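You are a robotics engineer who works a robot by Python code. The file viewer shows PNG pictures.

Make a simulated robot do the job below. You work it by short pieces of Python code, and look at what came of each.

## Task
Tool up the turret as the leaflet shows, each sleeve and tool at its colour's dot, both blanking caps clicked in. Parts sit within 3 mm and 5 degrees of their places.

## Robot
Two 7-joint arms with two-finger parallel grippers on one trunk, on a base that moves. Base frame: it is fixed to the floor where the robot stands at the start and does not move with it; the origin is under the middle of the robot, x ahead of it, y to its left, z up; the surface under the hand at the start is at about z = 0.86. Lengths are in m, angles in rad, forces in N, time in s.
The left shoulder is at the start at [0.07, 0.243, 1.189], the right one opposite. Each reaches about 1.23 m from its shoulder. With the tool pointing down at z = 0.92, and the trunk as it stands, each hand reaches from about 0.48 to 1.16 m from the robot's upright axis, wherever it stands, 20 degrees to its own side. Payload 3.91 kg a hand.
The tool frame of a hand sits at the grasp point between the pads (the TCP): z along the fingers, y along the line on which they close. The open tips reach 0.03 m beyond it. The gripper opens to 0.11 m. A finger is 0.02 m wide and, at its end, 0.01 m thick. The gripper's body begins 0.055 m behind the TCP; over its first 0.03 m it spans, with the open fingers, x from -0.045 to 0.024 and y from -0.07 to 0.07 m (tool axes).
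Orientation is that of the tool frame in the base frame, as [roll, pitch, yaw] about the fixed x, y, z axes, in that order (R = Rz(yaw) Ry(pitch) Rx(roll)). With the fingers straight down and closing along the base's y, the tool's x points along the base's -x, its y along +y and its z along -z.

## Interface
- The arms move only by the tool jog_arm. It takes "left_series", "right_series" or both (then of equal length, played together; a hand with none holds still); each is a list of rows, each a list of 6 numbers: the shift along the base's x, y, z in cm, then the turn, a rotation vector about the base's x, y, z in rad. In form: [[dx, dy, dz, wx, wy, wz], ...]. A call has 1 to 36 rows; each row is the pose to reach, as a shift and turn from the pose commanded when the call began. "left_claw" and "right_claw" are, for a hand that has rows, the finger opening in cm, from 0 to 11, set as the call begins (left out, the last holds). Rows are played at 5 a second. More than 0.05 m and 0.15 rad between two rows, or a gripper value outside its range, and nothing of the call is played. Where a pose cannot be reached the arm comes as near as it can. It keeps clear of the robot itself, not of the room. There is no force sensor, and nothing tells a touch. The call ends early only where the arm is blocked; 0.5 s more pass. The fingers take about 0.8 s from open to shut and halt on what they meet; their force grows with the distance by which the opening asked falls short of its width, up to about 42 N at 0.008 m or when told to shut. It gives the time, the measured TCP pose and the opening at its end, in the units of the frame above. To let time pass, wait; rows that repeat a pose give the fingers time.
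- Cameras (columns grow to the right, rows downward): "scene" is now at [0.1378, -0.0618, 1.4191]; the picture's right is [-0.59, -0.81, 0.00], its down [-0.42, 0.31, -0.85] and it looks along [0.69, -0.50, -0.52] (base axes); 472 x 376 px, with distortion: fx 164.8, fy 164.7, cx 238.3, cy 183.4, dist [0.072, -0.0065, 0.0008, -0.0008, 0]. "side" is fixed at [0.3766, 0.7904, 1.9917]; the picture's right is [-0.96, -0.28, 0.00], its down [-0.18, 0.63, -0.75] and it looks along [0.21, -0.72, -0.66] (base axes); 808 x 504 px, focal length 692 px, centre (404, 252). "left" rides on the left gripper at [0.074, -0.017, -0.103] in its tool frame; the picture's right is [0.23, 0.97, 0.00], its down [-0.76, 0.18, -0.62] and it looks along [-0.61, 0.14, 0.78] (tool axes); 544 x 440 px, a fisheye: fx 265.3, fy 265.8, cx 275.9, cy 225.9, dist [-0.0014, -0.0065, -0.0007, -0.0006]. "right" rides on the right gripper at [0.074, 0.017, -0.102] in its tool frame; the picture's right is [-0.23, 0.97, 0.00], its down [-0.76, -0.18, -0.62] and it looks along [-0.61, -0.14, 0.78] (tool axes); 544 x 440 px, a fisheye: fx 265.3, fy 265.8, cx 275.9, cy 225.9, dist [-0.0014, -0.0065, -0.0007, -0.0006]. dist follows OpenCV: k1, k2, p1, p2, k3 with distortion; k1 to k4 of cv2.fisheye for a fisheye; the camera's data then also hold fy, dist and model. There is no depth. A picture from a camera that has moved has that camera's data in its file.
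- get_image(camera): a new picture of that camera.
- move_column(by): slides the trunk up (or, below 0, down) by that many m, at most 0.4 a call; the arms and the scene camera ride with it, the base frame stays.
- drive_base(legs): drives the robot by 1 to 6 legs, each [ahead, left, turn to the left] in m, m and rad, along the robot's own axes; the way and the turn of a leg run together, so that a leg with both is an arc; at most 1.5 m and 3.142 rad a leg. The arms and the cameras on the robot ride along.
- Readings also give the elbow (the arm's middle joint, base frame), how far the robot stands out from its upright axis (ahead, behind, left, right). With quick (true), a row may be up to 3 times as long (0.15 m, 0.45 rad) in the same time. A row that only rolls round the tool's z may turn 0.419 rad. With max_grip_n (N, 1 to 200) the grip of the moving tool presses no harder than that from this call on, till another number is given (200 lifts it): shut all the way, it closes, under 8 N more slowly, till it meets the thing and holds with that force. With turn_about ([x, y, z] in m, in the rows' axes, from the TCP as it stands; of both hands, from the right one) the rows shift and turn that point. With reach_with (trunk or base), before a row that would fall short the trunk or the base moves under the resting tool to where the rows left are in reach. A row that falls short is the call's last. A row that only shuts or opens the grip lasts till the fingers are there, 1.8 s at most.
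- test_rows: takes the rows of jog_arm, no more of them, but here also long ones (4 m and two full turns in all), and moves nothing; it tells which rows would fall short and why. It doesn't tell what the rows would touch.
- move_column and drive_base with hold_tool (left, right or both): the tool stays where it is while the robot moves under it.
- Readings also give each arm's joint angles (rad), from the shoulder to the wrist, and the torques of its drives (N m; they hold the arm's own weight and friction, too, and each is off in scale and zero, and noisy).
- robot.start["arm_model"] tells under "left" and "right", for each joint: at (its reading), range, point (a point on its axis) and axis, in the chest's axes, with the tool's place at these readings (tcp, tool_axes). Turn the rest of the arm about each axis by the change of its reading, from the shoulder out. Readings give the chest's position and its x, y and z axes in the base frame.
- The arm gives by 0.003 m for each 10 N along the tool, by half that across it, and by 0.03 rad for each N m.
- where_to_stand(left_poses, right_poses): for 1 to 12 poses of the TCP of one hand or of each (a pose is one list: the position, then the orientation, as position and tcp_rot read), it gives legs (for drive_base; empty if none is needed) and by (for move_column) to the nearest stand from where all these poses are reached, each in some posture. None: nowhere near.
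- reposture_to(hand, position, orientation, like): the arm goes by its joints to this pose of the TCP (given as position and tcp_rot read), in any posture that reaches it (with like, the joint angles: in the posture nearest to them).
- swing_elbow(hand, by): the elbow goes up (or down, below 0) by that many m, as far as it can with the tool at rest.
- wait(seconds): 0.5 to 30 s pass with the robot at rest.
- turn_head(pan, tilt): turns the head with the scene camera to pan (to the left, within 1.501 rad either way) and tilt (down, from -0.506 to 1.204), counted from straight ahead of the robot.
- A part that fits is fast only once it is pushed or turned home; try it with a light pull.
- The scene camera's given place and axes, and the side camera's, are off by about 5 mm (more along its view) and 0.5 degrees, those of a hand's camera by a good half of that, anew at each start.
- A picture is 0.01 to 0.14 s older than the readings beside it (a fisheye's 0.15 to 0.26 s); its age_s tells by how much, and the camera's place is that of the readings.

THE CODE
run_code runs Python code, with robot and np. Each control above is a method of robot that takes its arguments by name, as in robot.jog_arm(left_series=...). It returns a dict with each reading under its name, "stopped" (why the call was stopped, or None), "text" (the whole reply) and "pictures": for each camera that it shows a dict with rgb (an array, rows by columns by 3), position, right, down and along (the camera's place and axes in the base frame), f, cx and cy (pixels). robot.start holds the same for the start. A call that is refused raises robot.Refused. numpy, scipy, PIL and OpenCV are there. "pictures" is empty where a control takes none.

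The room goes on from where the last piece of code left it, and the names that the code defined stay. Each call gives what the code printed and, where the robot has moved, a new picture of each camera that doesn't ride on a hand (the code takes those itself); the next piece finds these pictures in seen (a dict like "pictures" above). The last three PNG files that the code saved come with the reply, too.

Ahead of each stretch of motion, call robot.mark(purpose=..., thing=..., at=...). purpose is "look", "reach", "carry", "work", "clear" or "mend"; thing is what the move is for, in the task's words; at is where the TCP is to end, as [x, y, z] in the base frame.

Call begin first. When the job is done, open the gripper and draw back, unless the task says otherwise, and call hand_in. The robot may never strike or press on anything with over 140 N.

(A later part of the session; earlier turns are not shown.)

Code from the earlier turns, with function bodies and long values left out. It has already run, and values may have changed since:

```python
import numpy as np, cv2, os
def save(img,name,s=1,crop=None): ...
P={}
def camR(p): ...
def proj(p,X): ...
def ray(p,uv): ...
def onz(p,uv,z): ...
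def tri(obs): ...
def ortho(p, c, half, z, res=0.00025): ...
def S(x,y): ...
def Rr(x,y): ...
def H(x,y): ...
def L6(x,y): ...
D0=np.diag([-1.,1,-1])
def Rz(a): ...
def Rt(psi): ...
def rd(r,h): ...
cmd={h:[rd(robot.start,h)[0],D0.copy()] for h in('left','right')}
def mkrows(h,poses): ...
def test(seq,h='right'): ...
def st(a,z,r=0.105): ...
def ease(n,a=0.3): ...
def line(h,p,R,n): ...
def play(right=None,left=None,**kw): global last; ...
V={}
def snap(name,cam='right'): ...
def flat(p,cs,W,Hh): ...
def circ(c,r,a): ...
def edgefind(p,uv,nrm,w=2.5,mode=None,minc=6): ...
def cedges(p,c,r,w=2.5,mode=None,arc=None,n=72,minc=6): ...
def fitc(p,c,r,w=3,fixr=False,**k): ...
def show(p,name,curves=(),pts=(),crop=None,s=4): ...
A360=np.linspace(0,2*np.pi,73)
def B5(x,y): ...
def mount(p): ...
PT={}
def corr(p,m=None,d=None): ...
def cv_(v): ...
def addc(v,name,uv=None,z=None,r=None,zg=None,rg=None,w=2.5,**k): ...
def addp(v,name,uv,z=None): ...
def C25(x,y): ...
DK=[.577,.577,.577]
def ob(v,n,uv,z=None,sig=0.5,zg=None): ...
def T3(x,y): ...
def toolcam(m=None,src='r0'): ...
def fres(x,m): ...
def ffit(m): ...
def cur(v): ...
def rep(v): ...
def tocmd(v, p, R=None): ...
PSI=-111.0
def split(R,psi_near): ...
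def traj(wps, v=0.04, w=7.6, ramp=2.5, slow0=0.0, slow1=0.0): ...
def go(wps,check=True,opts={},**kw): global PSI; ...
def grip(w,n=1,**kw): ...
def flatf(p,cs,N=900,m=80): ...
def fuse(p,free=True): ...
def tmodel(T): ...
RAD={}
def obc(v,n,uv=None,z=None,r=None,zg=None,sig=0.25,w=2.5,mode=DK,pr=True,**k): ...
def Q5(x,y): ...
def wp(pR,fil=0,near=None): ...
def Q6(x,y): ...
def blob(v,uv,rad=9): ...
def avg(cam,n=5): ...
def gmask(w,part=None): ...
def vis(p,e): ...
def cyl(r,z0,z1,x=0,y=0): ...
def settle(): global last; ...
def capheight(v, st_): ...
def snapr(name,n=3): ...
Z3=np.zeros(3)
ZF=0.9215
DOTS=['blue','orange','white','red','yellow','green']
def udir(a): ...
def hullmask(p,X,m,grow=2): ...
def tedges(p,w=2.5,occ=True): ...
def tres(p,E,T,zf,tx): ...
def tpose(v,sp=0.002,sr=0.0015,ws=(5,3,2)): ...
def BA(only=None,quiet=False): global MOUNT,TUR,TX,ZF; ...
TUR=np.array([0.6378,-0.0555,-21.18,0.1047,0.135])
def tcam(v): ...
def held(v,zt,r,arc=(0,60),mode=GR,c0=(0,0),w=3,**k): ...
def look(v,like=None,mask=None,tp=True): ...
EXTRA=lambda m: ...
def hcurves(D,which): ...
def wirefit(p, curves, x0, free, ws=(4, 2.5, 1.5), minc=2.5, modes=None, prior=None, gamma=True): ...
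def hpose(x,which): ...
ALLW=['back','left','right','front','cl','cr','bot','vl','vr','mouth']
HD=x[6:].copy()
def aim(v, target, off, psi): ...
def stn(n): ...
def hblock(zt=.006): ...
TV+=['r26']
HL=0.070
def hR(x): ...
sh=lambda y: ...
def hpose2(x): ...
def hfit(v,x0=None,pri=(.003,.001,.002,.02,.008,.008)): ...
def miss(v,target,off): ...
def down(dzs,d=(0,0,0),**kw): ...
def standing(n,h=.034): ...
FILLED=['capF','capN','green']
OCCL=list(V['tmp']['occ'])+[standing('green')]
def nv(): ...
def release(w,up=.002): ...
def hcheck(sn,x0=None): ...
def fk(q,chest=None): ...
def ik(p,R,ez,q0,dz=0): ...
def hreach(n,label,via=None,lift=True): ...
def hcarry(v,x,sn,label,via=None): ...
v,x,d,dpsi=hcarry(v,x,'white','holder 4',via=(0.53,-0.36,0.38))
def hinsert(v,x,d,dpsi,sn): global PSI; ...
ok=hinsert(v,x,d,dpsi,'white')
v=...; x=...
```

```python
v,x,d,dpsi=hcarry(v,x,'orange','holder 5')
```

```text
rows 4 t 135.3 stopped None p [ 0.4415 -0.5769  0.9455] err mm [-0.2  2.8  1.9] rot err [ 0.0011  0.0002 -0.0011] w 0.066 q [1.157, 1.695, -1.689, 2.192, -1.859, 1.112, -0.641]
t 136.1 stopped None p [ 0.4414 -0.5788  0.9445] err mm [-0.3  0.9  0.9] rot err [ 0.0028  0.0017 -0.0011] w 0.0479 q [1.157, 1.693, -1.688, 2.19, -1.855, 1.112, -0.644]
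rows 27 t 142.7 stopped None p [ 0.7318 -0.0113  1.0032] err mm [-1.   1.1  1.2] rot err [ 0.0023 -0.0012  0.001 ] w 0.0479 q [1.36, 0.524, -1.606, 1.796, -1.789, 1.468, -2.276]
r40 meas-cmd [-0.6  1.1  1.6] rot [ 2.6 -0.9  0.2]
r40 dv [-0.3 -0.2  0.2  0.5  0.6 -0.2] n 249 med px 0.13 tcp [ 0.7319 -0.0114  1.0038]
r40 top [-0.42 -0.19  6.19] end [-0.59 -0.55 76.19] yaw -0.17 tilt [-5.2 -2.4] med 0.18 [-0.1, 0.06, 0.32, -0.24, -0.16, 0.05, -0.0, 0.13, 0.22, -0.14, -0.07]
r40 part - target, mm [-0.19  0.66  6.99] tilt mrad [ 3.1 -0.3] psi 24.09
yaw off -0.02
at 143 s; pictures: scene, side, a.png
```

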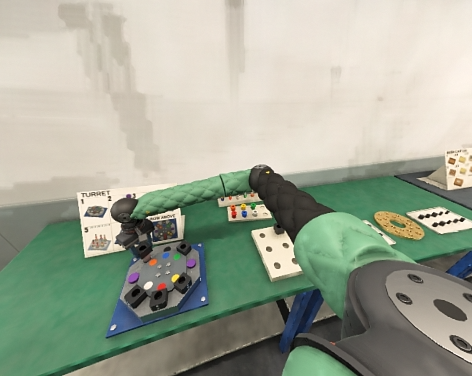

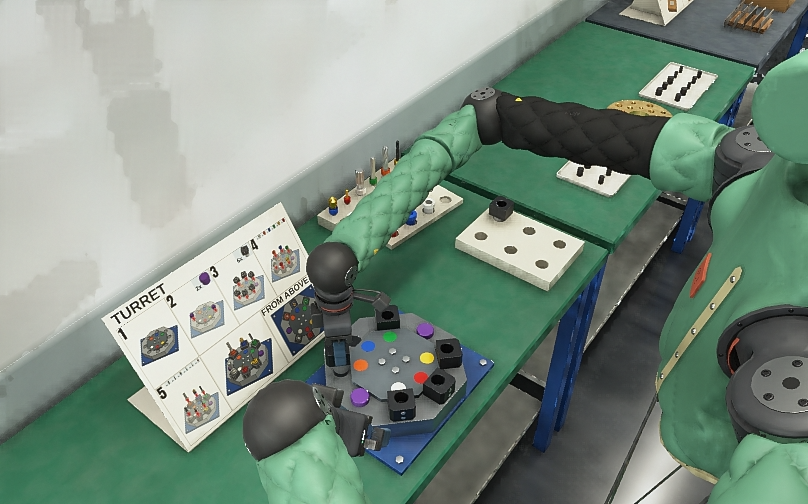

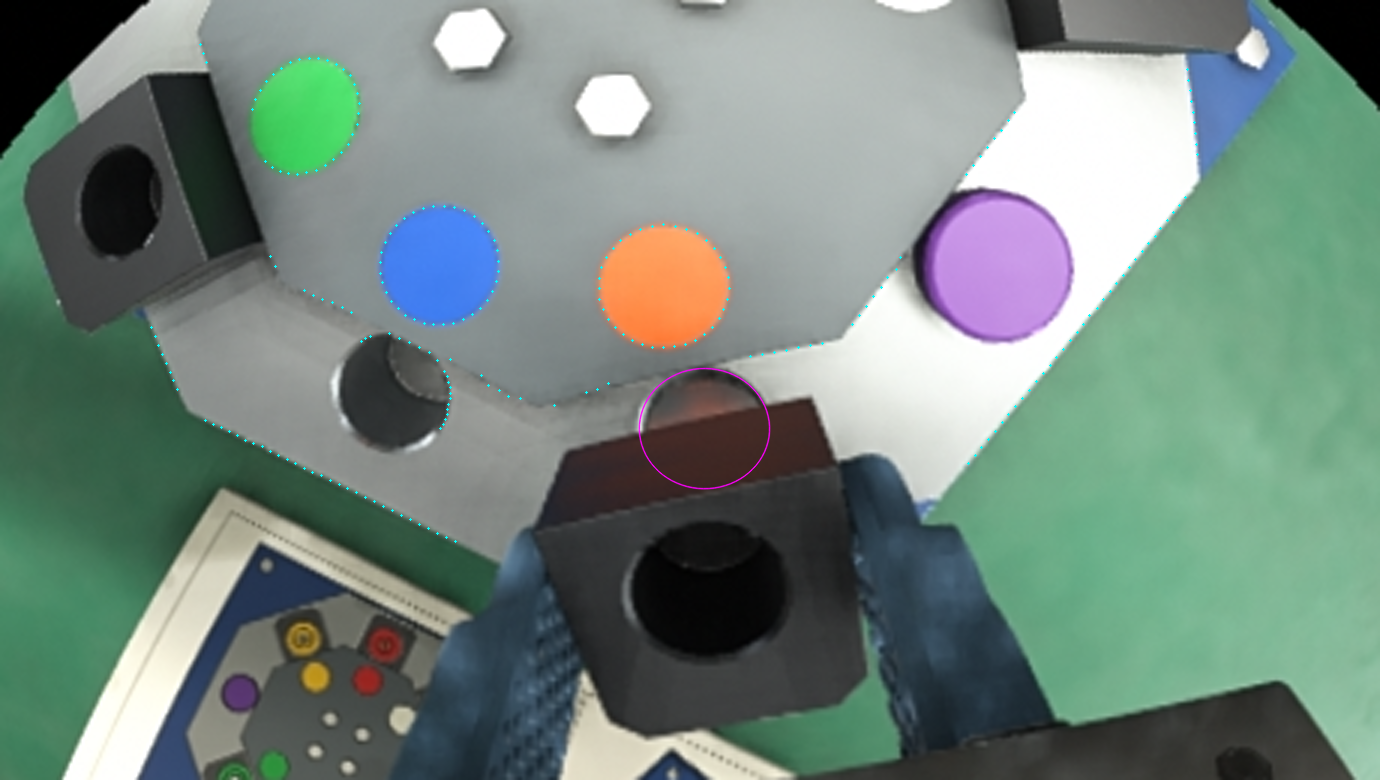

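```python
ok=hinsert(v,x,d,dpsi,'orange'); print(ok)
if ok:
    robot.mark(purpose='clear',thing='holder 5',at=[0.733,-0.012,1.01]); release(6.6,up=.003)
    v,x=hreach('hFR','holder 6')
```

```text
t 144.5 stopped None p [ 0.7305 -0.0113  0.9877] err mm [-2.5  1.8  0.7] rot err [ 0.0011 -0.0039  0.0007] w 0.0479 q [1.346, 0.522, -1.616, 1.787, -1.808, 1.452, -2.278]
t 145.8 stopped None p [ 0.7315 -0.0118  0.9596] err mm [-1.5  1.3  4.6] rot err [ 0.0009 -0.0007 -0.0023] w 0.0479 q [1.316, 0.513, -1.632, 1.763, -1.834, 1.426, -2.286]
r41 meas-cmd [-0.8  1.2  4.7] rot [ 1.5  0.5 -1.6]
r41 dv [ 0.5 -0.4 -0.1  0.3  0.3  0.1] n 209 med px 0.13 tcp [ 0.7328 -0.0122  0.9596]
r41 part - target, mm [ 0.5  -0.14 -1.24] tilt mrad [1.8 0.8] psi 24.03
True
t 146.8 stopped None p [ 0.7315 -0.0119  0.9577] err mm [-1.5  1.2 -0.3] rot err [-0.0014  0.0016  0.0007] w 0.0656 q [1.316, 0.513, -1.634, 1.763, -1.833, 1.426, -2.286]
rows 22 t 152.3 stopped None p [ 0.5198 -0.6072  0.9824] err mm [-1.7  2.1  0.4] rot err [0.0015 0.0011 0.0017] w 0.0656 q [1.107, 1.616, -1.499, 2.054, -1.744, 1.211, -0.737]
r42 meas-cmd [-2.1  1.4  1.4] rot [-0.2 -0.3  1.9]
hFR [ 0.5196 -0.609   0.9395] yaw -111.05 med 0.13 [(17, -0.01), (20, -0.03), (20, 0.02), (20, -0.08), (5, -0.21), (5, 0.12), (18, -0.1), (10, -0.2), (10, 0.1), (30, 0.01)]
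at 153 s; pictures: scene, side, b.png, a.png
```

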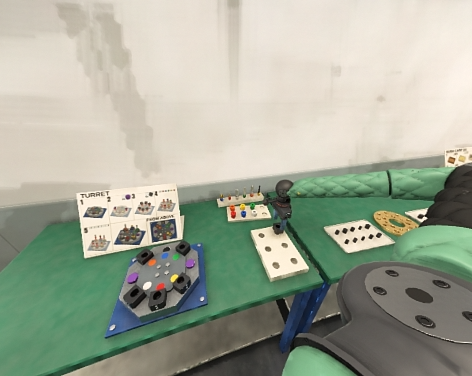

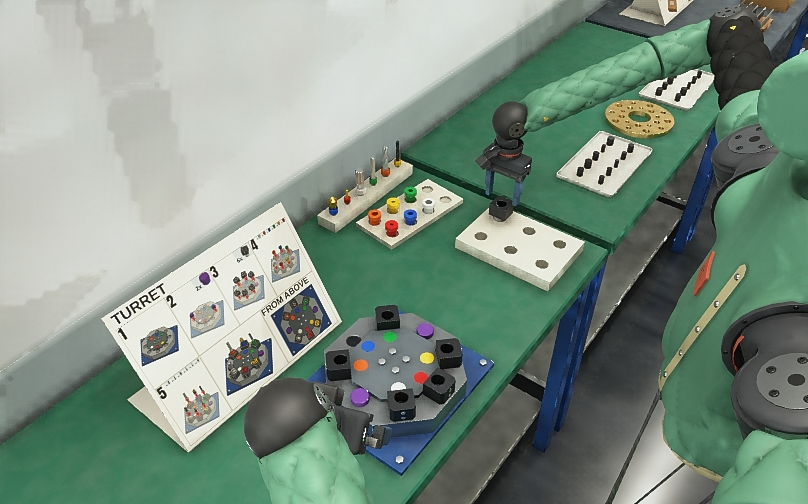

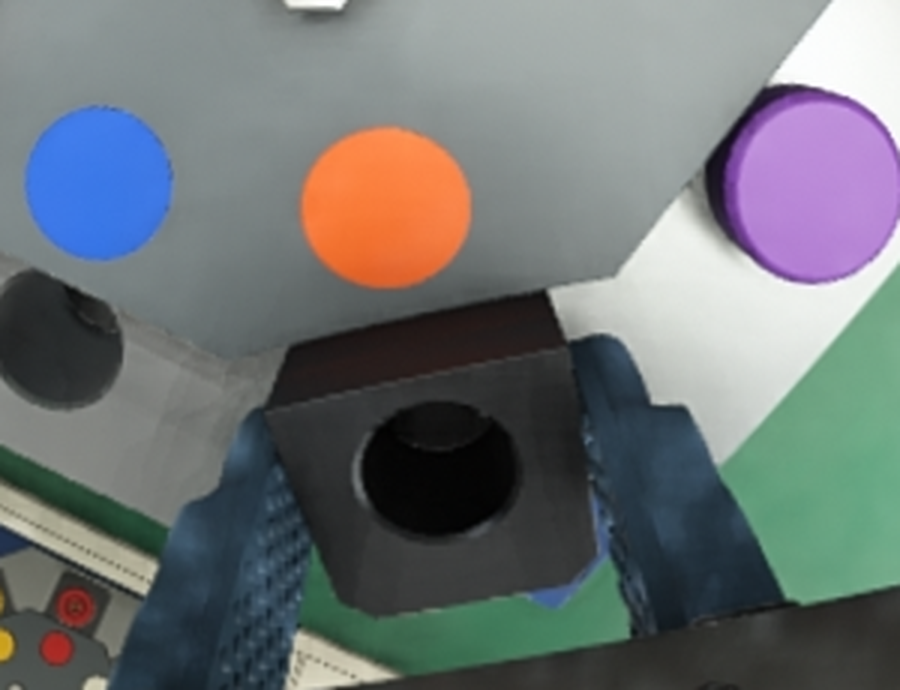

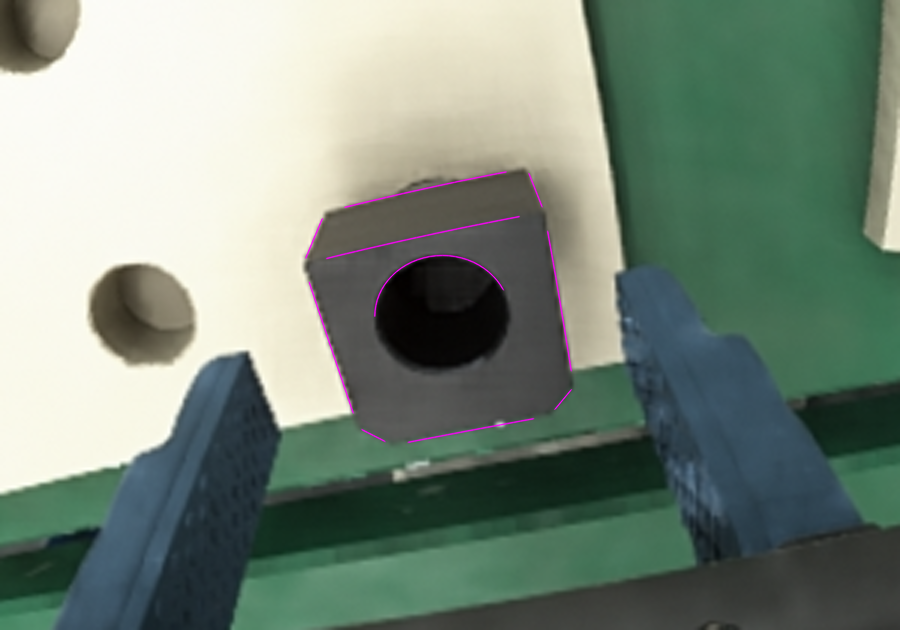

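```python
v,x,d,dpsi=hcarry(v,x,'blue','holder 6')
```

```text
rows 4 t 154.0 stopped None p [ 0.5214 -0.6085  0.9453] err mm [-0.1  2.4  0.7] rot err [0.0015 0.0011 0.0035] w 0.0656 q [1.063, 1.59, -1.522, 2.023, -1.777, 1.15, -0.73]
t 155.0 stopped None p [ 0.5214 -0.6085  0.9458] err mm [-0.1  2.4  1.2] rot err [ 0.0007 -0.0009  0.0035] w 0.0477 q [1.061, 1.59, -1.522, 2.025, -1.778, 1.15, -0.728]
rows 22 t 160.5 stopped None p [ 0.7346 -0.0908  1.0027] err mm [-0.3  1.8  0.7] rot err [-0.0004  0.0034 -0.0038] w 0.0477 q [1.319, 0.654, -1.55, 1.843, -1.803, 1.494, -1.578]
r43 meas-cmd [-0.4  1.   1.5] rot [-1.2  2.6 -3.8]
r43 dv [-0.   0.   0.1  0.4 -0.2 -0. ] n 206 med px 0.12 tcp [ 0.7344 -0.0916  1.0036]
r43 top [ 1.05 -0.13  6.62] end [ 2.25  0.27 76.6 ] yaw 0.43 tilt [ 5.8 17.2] med 0.38 [-0.32, -0.32, 0.19, -0.15, 0.66, 0.43, 0.93, -0.18, 0.74, -0.15, 0.17]
r43 part - target, mm [-2.65  1.74  6.38] tilt mrad [-0.8  2.5] psi -21.12
yaw off 0.37
at 161 s; pictures: scene, side, a.png
```

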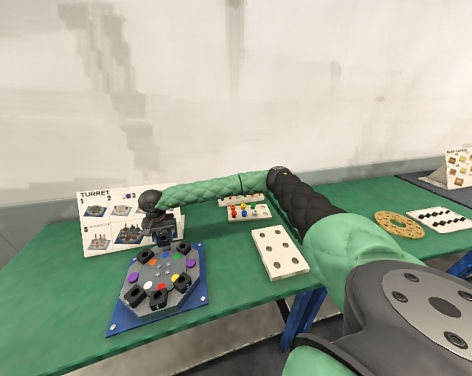

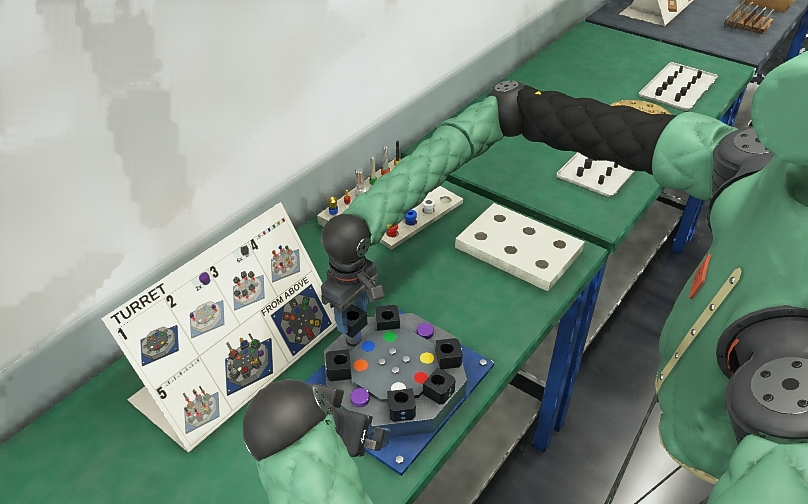

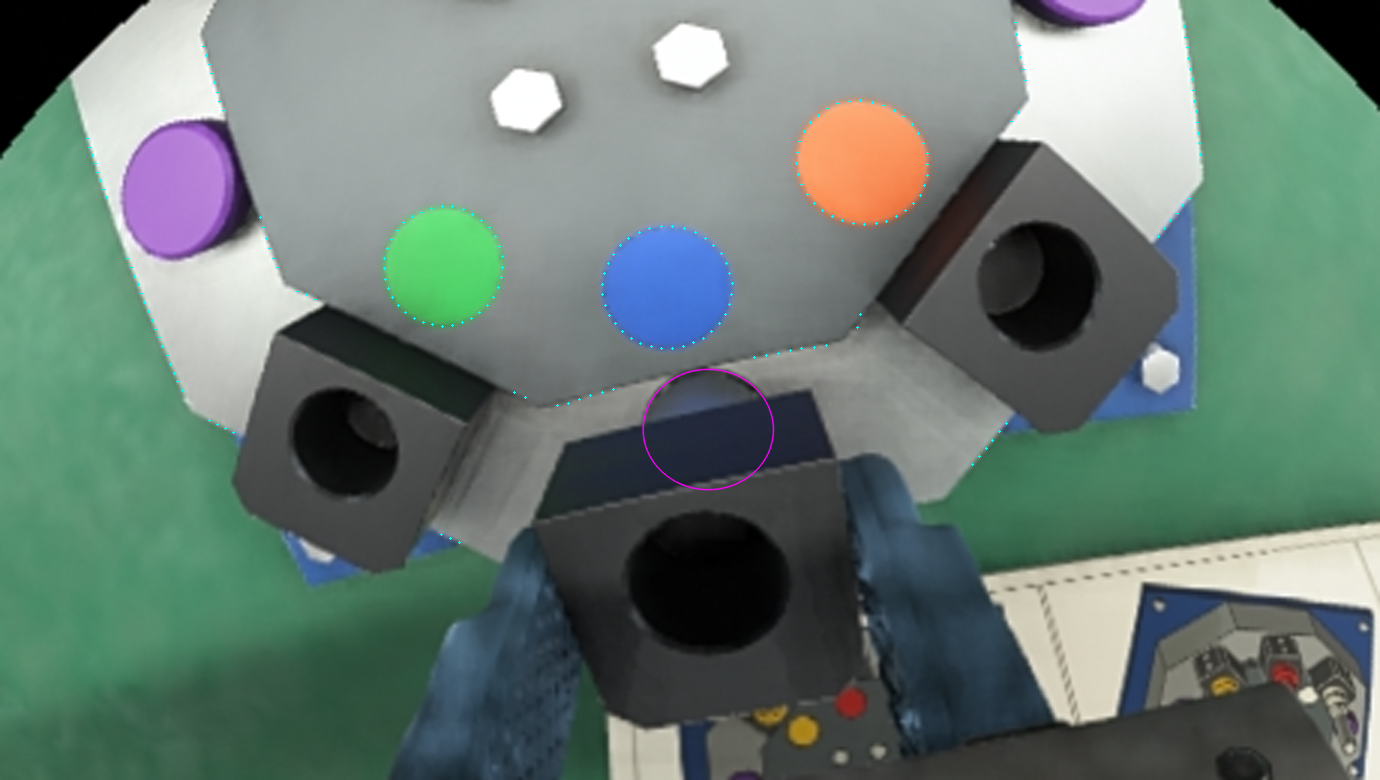

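```python
q=tcam(v); q.pop('mask',None)
x,info=wirefit(q,lambda x:hpose(x,ALLW),np.r_[0,0,-.007,0,0,0,HD],range(6),prior=(.003,.001,.002,.02,.002,.002))
end=D0@(x[:3]+hR(x)@[0,0,-HL]); print(D0@x[:3]*1e3,end*1e3,np.degrees(x[3]),x[4:6],info['med'],info['by'])
d=miss(v,PT['b_blue'],end); dpsi=split(cur(v)[1],PSI)[0]+np.degrees(x[3])-(TUR[2]); print(dpsi)
show(q,'a.png',curves=hpose2(x),crop=(210,105,340,250),s=8)
```

```text
[ 0.6772 -0.1679  7.2634] [ 0.6468 -0.1954 77.2634] -0.08186673645329492 [-0.0004 -0.0004] 0.19475439476999856 [(20, -0.18), (15, -0.23), (19, 0.33), (17, -0.28), (5, 0.45), (5, 0.13), (20, -0.01), (10, 0.05), (10, 0.17), (27, -0.18)]
r43 part - target, mm [-1.33  0.72  5.72] tilt mrad [-0.8  2.5] psi -21.12
-0.14520949977315567
at 161 s; pictures: a.png
```

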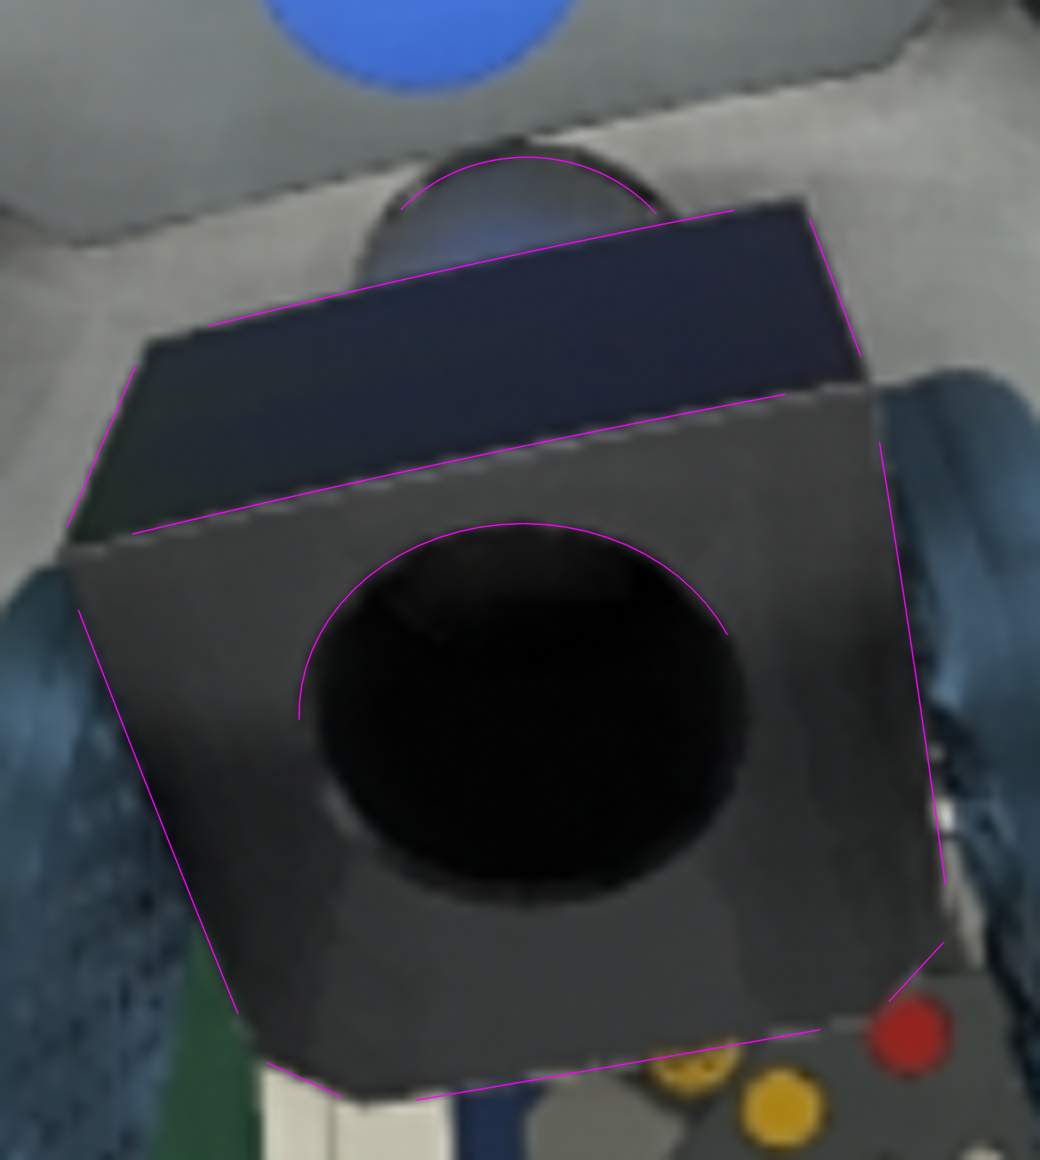

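```python
ok=hinsert(v,x,d,dpsi,'blue'); print(ok)
BA(only=TV[-6:])
```

```text
t 162.2 stopped None p [ 0.7359 -0.0906  0.9882] err mm [-0.3  2.7 -0.1] rot err [-0.003   0.0022  0.0002] w 0.0477 q [1.307, 0.651, -1.56, 1.833, -1.82, 1.48, -1.59]
t 163.3 stopped None p [ 0.7342 -0.0917  0.9597] err mm [-2.   1.6  3.4] rot err [-0.003   0.0022  0.0022] w 0.0477 q [1.278, 0.644, -1.574, 1.812, -1.85, 1.452, -1.597]
r44 meas-cmd [-0.9  1.3  4.3] rot [-1.3  0.4  2.3]
r44 dv [ 0.7 -0.5  0.2  0.5 -0.1  0.2] n 148 med px 0.13 tcp [ 0.736  -0.0924  0.9608]
r44 part - target, mm [ 0.43 -0.11 -1.07] tilt mrad [-0.8  0.3] psi -20.64
True
r30 n 0 109 rms 0.35 dv [ 0.5 -0.5 -0.1  0.1 -0.7  0.6] []
r32 n 0 128 rms 0.29 dv [-0.3  0.3  0.3 -0.5  0.1  0.1] []
r34 n 0 92 rms 0.31 dv [ 0.4 -0.3 -0.2 -0.1 -0.1  1. ] []
r37 n 0 89 rms 0.32 dv [ 0.1  0.4 -0.1 -0.4  0.4 -0.7] []
r40 n 0 86 rms 0.36 dv [-0.2 -0.1  0.2  0.6  0.7 -0.5] []
r43 n 0 72 rms 0.23 dv [-0.   0.   0.1  0.5 -0.2  0.1] []
mount [ 0.29  5.68  4.21  3.66  0.16 -1.44] cost 724.5 dof 1531 fingers [ 0.6  9.4  0.1 25.   0.6]
z {'bolt': 0.8815, 'cap': 0.8971, 'hr': 0.8942, 'ht': 0.9395, 'sl': 0.9063, 'sr': 0.8783, 'tr': 0.8941} TUR [  0.637   -0.0545 -21.0647   0.1048   0.1356] ZF 0.9206 TX [16.01 66.06 10.09 85.85 14.05]
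at 164 s; pictures: scene, side, b.png
```

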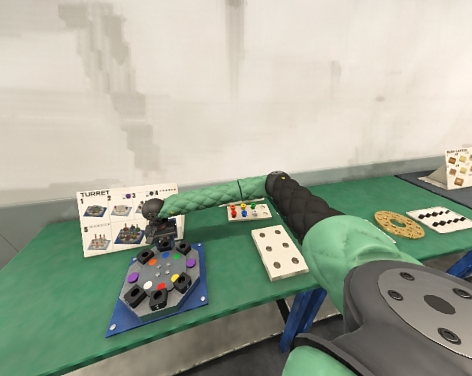

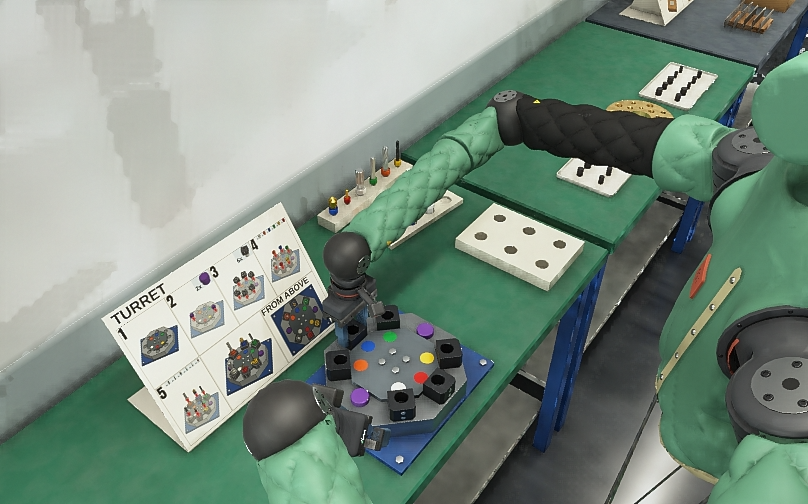

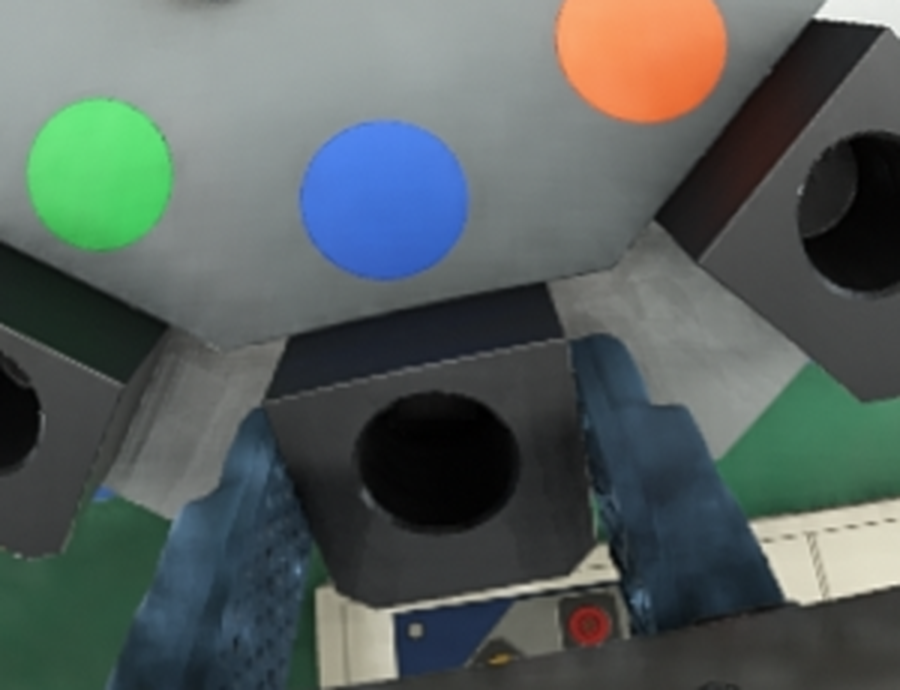

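```python
def arcs(p,c,r,rel,half,n=40):
    v=np.array(c[:2])-p['position'][:2]; a=np.arctan2(v[1],v[0])+np.radians(rel+np.linspace(-half,half,n)); return circ(c,r,a)
ims=[]
for v_,n,crop in(('r24','s_blue',(450,35,520,105)),('r24','s_white',(440,105,510,175)),('r4','s_green',(355,15,465,125)),('r16','s_white',(105,20,205,120))):
    p=cv_(v_); c=PT[n]; f=fitc(p,c,.017,arc=(0,85),w=3); print(v_,n,f['c'],f['r']); c=f['c']
    im=show(p,None,curves=[circ(c,f['r'],A360),arcs(p,c-[0,0,.010],f['r'],180,80),arcs(p,c-[0,0,.028],.0125,180,80),arcs(p,c-[0,0,.038],.0125,180,80)],crop=crop,s=10); ims.append(cv2.resize(im,(700,700)))
save(np.vstack([np.hstack(ims[:2]),np.hstack(ims[2:])]),'a.png')
sd=avg('side',8); save(P['side']['rgb'],'c.png',10,(320,130,420,230)); save(V['s1']['rgb'],'b.png',12,(315,130,425,235))
```

```text
r24 s_blue [ 0.7411 -0.5477  0.9064] 0.016709751909975097
r24 s_white [ 0.7084 -0.6076  0.9062] 0.016614252376091036
r4 s_green [ 0.7667 -0.6428  0.9064] 0.016840381079751415
r16 s_white [ 0.7074 -0.6067  0.9062] 0.016695285672457105
at 164 s; pictures: a.png, c.png, b.png
```

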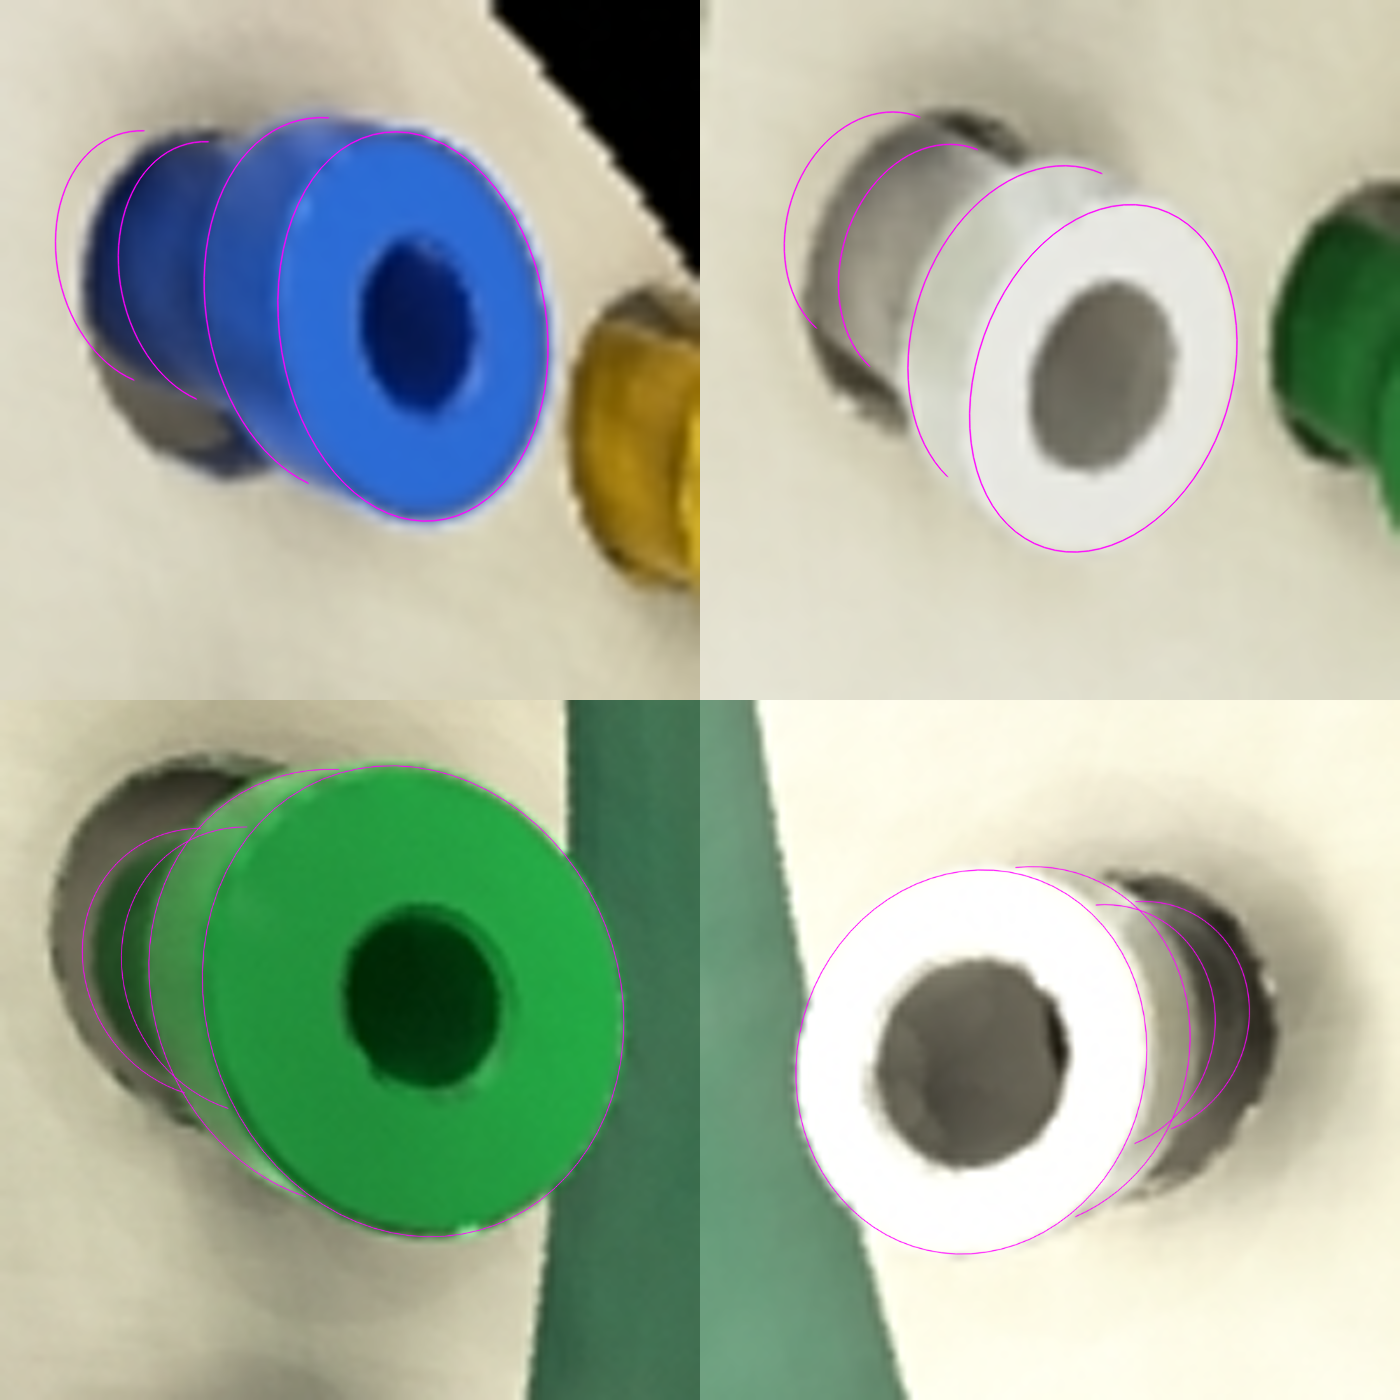

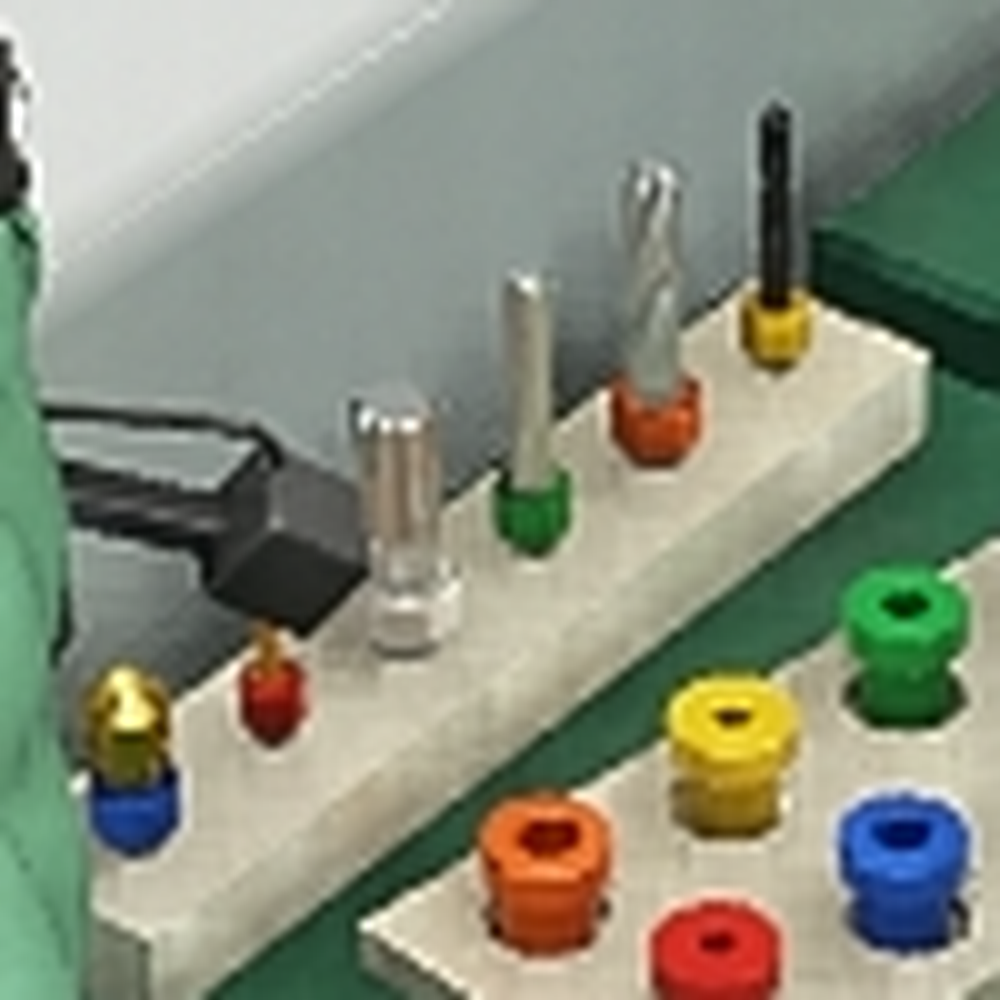

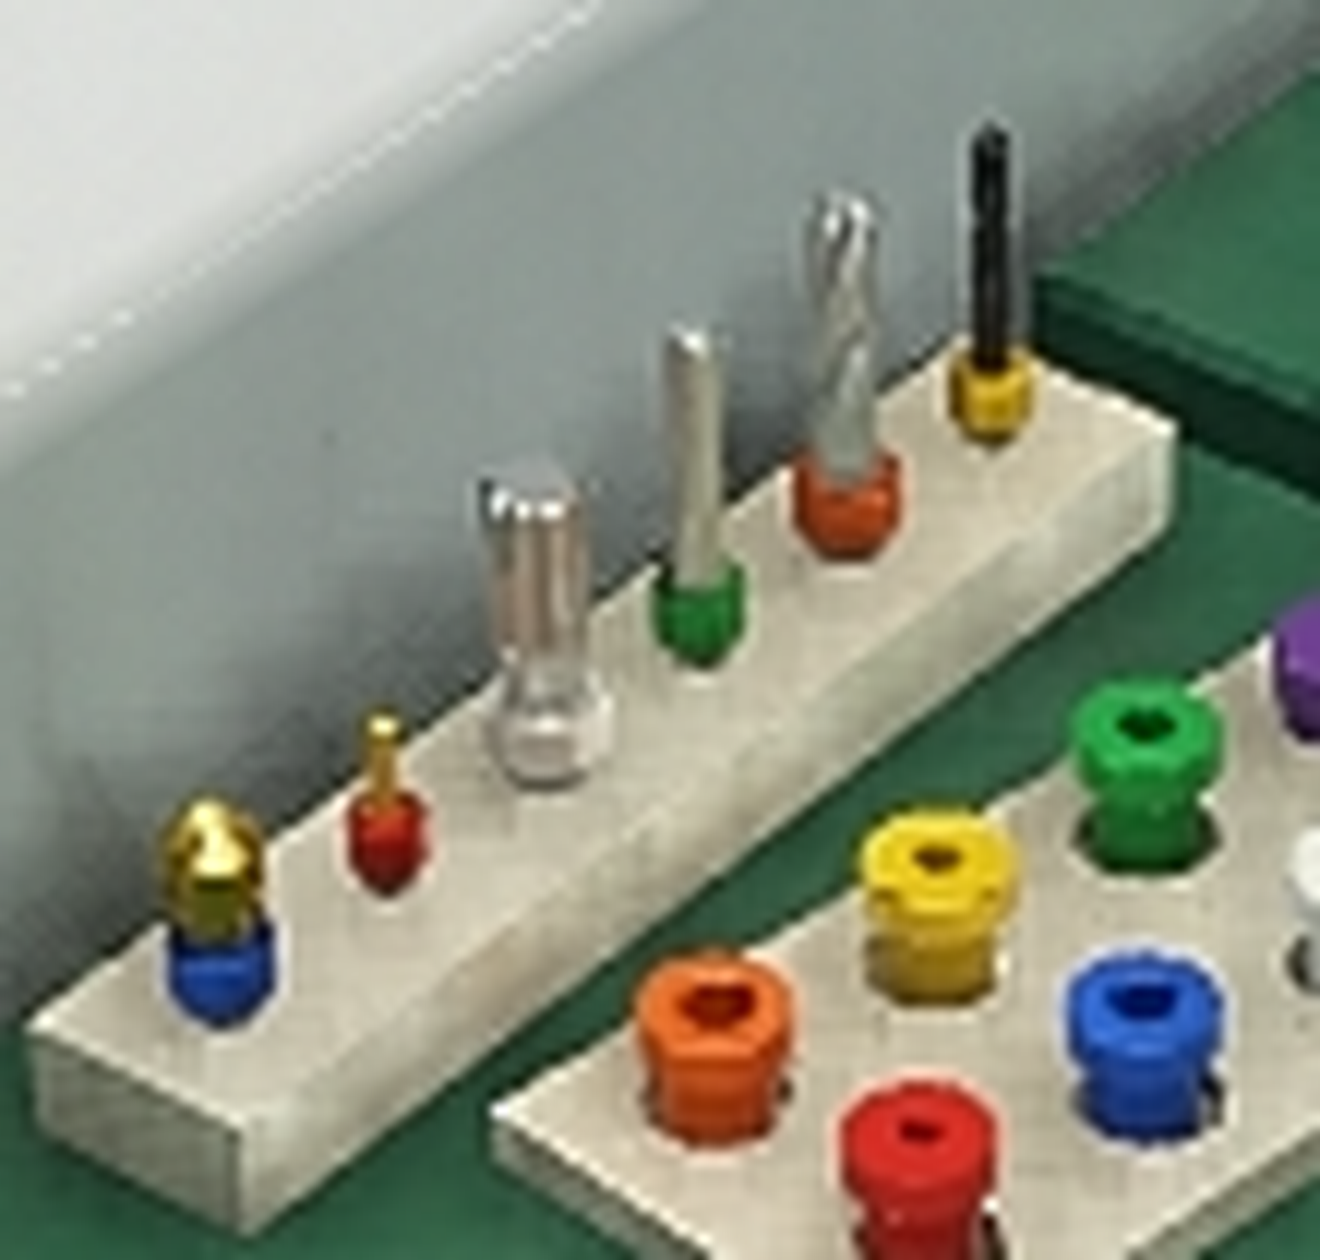

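```python
SP={n:PT['s_'+n].copy() for n in DOTS}; RF=0.01675; PS=-21
def sreach(n,ztop=1.02):
    h=SP[n]; robot.mark(purpose='reach',thing=n+' sleeve',at=[h[0],h[1],0.924])
    p0=cmd['right'][0]
    go([([p0[0],p0[1],ztop],PSI,0.02,Z3),([h[0]+.0007,h[1]-.0003,1.0],PS,0.045,Z3),([h[0]+.0007,h[1]-.0003,0.945],PS,0,Z3)],opts=dict(v=0.045),right_claw=4.8,max_grip_n=200)
    v=nv(); look(v,tp=False); p=cv_(v)
    f=fitc(p,h,RF,arc=(0,100),w=5); g=fitc(p,f['c'],RAD['s_'+n],w=2.5,mode=DK)
    print(n,'outer',f['c'],round(f['r'],5),round(f['rms'],2),'inner',g['c'],round(g['r'],5),'known',h)
    show(p,'a.png',curves=[circ(f['c'],f['r'],A360)],s=2.5); return v,f['c']
robot.mark(purpose='clear',thing='holder 6',at=[0.735,-0.092,1.01]); release(6.0,up=.003)
def sreach0(n):
    h=SP[n]; robot.mark(purpose='reach',thing=n+' sleeve',at=[h[0],h[1],0.924])
    p0=cmd['right'][0]
    go([([p0[0],p0[1],1.015],PSI,0.02,Z3),([h[0]+.0007,h[1]-.0003,1.0],PS,0.045,Z3),([h[0]+.0007,h[1]-.0003,0.945],PS,0,Z3)],opts=dict(v=0.045))
    v=nv(); look(v,tp=False); p=cv_(v)
    f=fitc(p,h,RF,arc=(0,100),w=5); g=fitc(p,f['c'],RAD['s_'+n],w=2.5,mode=DK)
    print(n,'outer',f['c'],round(f['r'],5),round(f['rms'],2),'inner',g['c'],round(g['r'],5),'known',h)
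    show(p,'a.png',curves=[circ(f['c'],f['r'],A360)],s=2.5); return v,f['c']
v,c=sreach0('orange')
```

```text
t 164.6 stopped None p [ 0.7344 -0.091   0.9616] err mm [-1.8  2.3  2.3] rot err [-0.0011  0.0015  0.0022] w 0.0601 q [1.278, 0.644, -1.573, 1.81, -1.848, 1.452, -1.599]
rows 14 t 168.7 stopped None p [ 0.8276 -0.5189  0.9458] err mm [-0.8  2.8  0.8] rot err [ 0.0005  0.003  -0.0031] w 0.0601 q [1.272, 1.037, -1.538, 1.456, -1.7, 1.328, -2.339]
r45 meas-cmd [-0.8  2.3  2. ] rot [-0.2  3.5 -2.7]
orange outer [ 0.8273 -0.5208  0.9063] 0.01689 0.13 inner [ 0.827  -0.5207  0.9063] 0.00823 known [ 0.8277 -0.5214  0.9063]
at 169 s; pictures: scene, side, a.png
```

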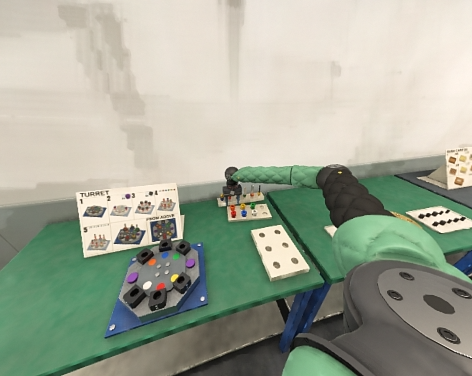

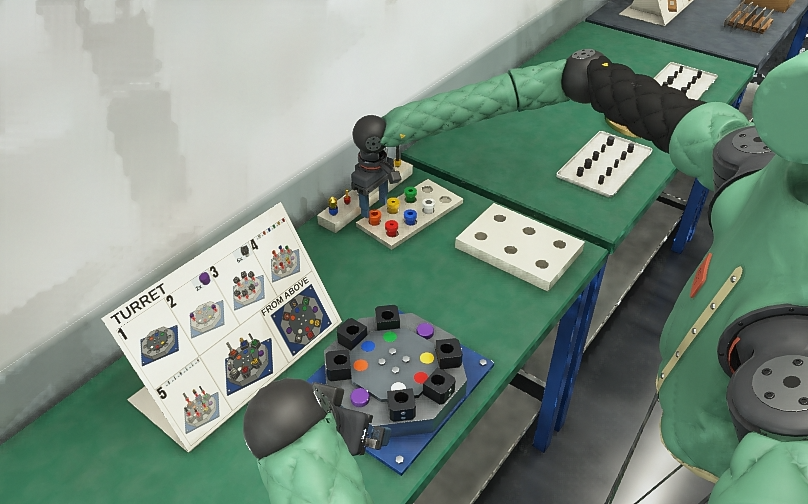

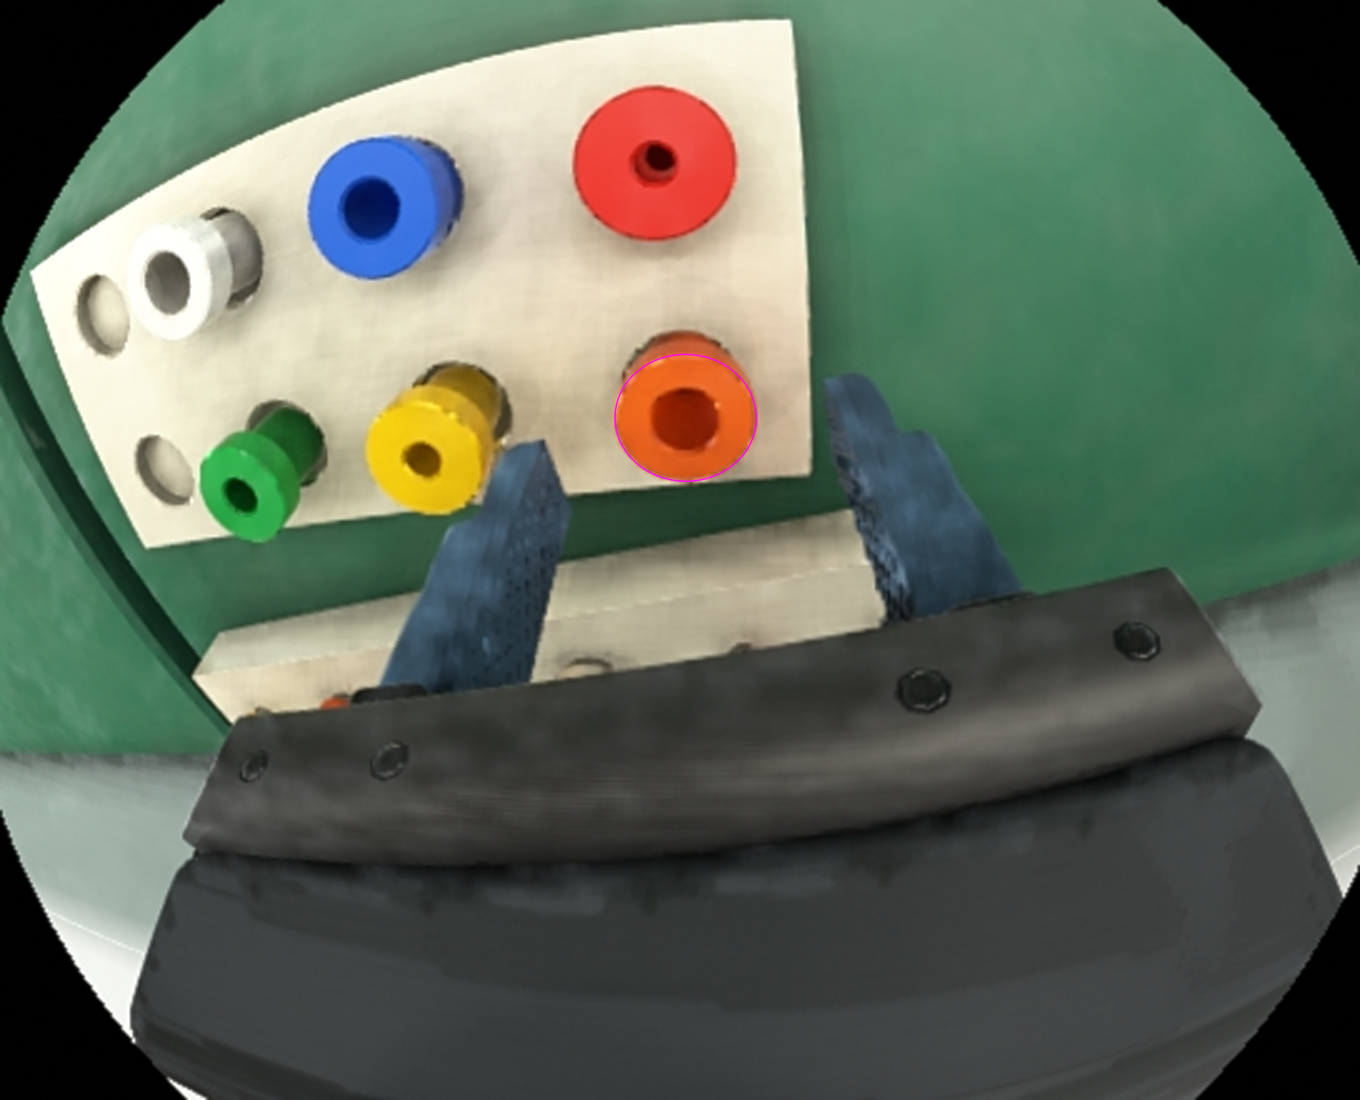

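```python
for n in DOTS: obc('r45','s_'+n,w=4,pr=False,sig=.3)
ob('r45','sr1',C25(31,271),sig=.7); ob('r45','sr2',C25(146,548)); ob('r45','sr3',C25(811,476)); ob('r45','tr1',C25(192,676),sig=.8)
BA(only=['r45']); SP={n:PT['s_'+n].copy() for n in DOTS}
f=fitc(cv_(v),SP['orange'],RF,arc=(0,100),w=3); c=f['c']; print(c,f['r'])
ZH=ZF+0.0331
def sbody(zt=.0175): return np.vstack([cyl(.0175,zt-.001,zt+.011),cyl(.013,zt,zt+.037)])
def scarry(v,c,n):
    go([wp(aim(v,c,[0.0005,0,0.0175],PS))],opts=dict(v=0.015,ramp=1.5),right_claw=4.8)
    r=grip(0,max_grip_n=25); assert 0.031<r['right_width']<0.036
    vg=nv(); snapr(vg)
    b=PT['b_'+n]; robot.mark(purpose='carry',thing=n+' sleeve',at=[b[0],b[1],0.981])
    p0=cmd['right'][0]
    go([([p0[0],p0[1],0.965],PSI,0.0,Z3),([p0[0],p0[1],1.02],PSI,0.035,Z3),([b[0]+.001,b[1]-.001,1.052],PS,0.022,Z3),([b[0]+.001,b[1]-.001,1.0135],PS,0,Z3)],opts=dict(v=0.045,slow0=0.01,slow1=0.004))
    V['tmp']=dict(mask=gmask(.034,sbody()),filled=list(FILLED),occ=list(OCCL))
    v=nv(); look(v,'tmp'); return vg,v
vg,v=scarry(v,c,'orange')
save(V[v]['rgb'],'a.png',2.5); save(np.hstack([show(V[k],None,crop=(225,110,330,230),s=7) for k in(vg,v)]),'b.png')
```

```text
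r45 n 10 0 rms 0.18 dv [ 0.1 -0.3  0.5 -0.3 -0.1  0. ] []
mount [ 0.27  5.7   4.21  3.74  0.29 -1.8 ] cost 730.8 dof 1551 fingers [ 0.6  9.4  0.  25.   0.6]
z {'bolt': 0.8816, 'cap': 0.8969, 'hr': 0.8939, 'ht': 0.9393, 'sl': 0.9061, 'sr': 0.8779, 'tr': 0.8939} TUR [  0.637   -0.0545 -21.0434   0.1048   0.1356] ZF 0.9206 TX [16.01 66.06 10.08 85.85 14.05]
[ 0.8278 -0.5213  0.9061] 0.01696986260481876
rows 3 t 170.2 stopped None p [ 0.8279 -0.5206  0.9227] err mm [-1.1  2.9  1.6] rot err [ 0.0012  0.0049 -0.0044] w 0.048 q [1.246, 1.023, -1.543, 1.433, -1.709, 1.299, -2.347]
t 171.6 stopped None p [ 0.8272 -0.5203  0.9228] err mm [-1.8  3.2  1.7] rot err [ 0.003  -0.0022 -0.0034] w 0.0331 q [1.244, 1.026, -1.541, 1.436, -1.71, 1.292, -2.347]
r46 meas-cmd [-1.8  1.8  2.6] rot [ 1.7 -1.8 -3.3]
rows 20 t 176.7 stopped None p [ 0.7322 -0.0116  1.0146] err mm [-1.6  1.4  1.1] rot err [ 0.0008 -0.0024 -0.0041] w 0.0328 q [1.337, 0.527, -1.55, 1.799, -1.799, 1.515, -1.494]
r47 meas-cmd [-0.7  1.1  1.7] rot [ 1.3 -1.2 -1.8]
r47 dv [ 0.6 -0.4  0.4 -0.5  0.1 -0.4] n 234 med px 0.14 tcp [ 0.7336 -0.0123  1.0156]
at 177 s; pictures: scene, side, a.png, b.png
```

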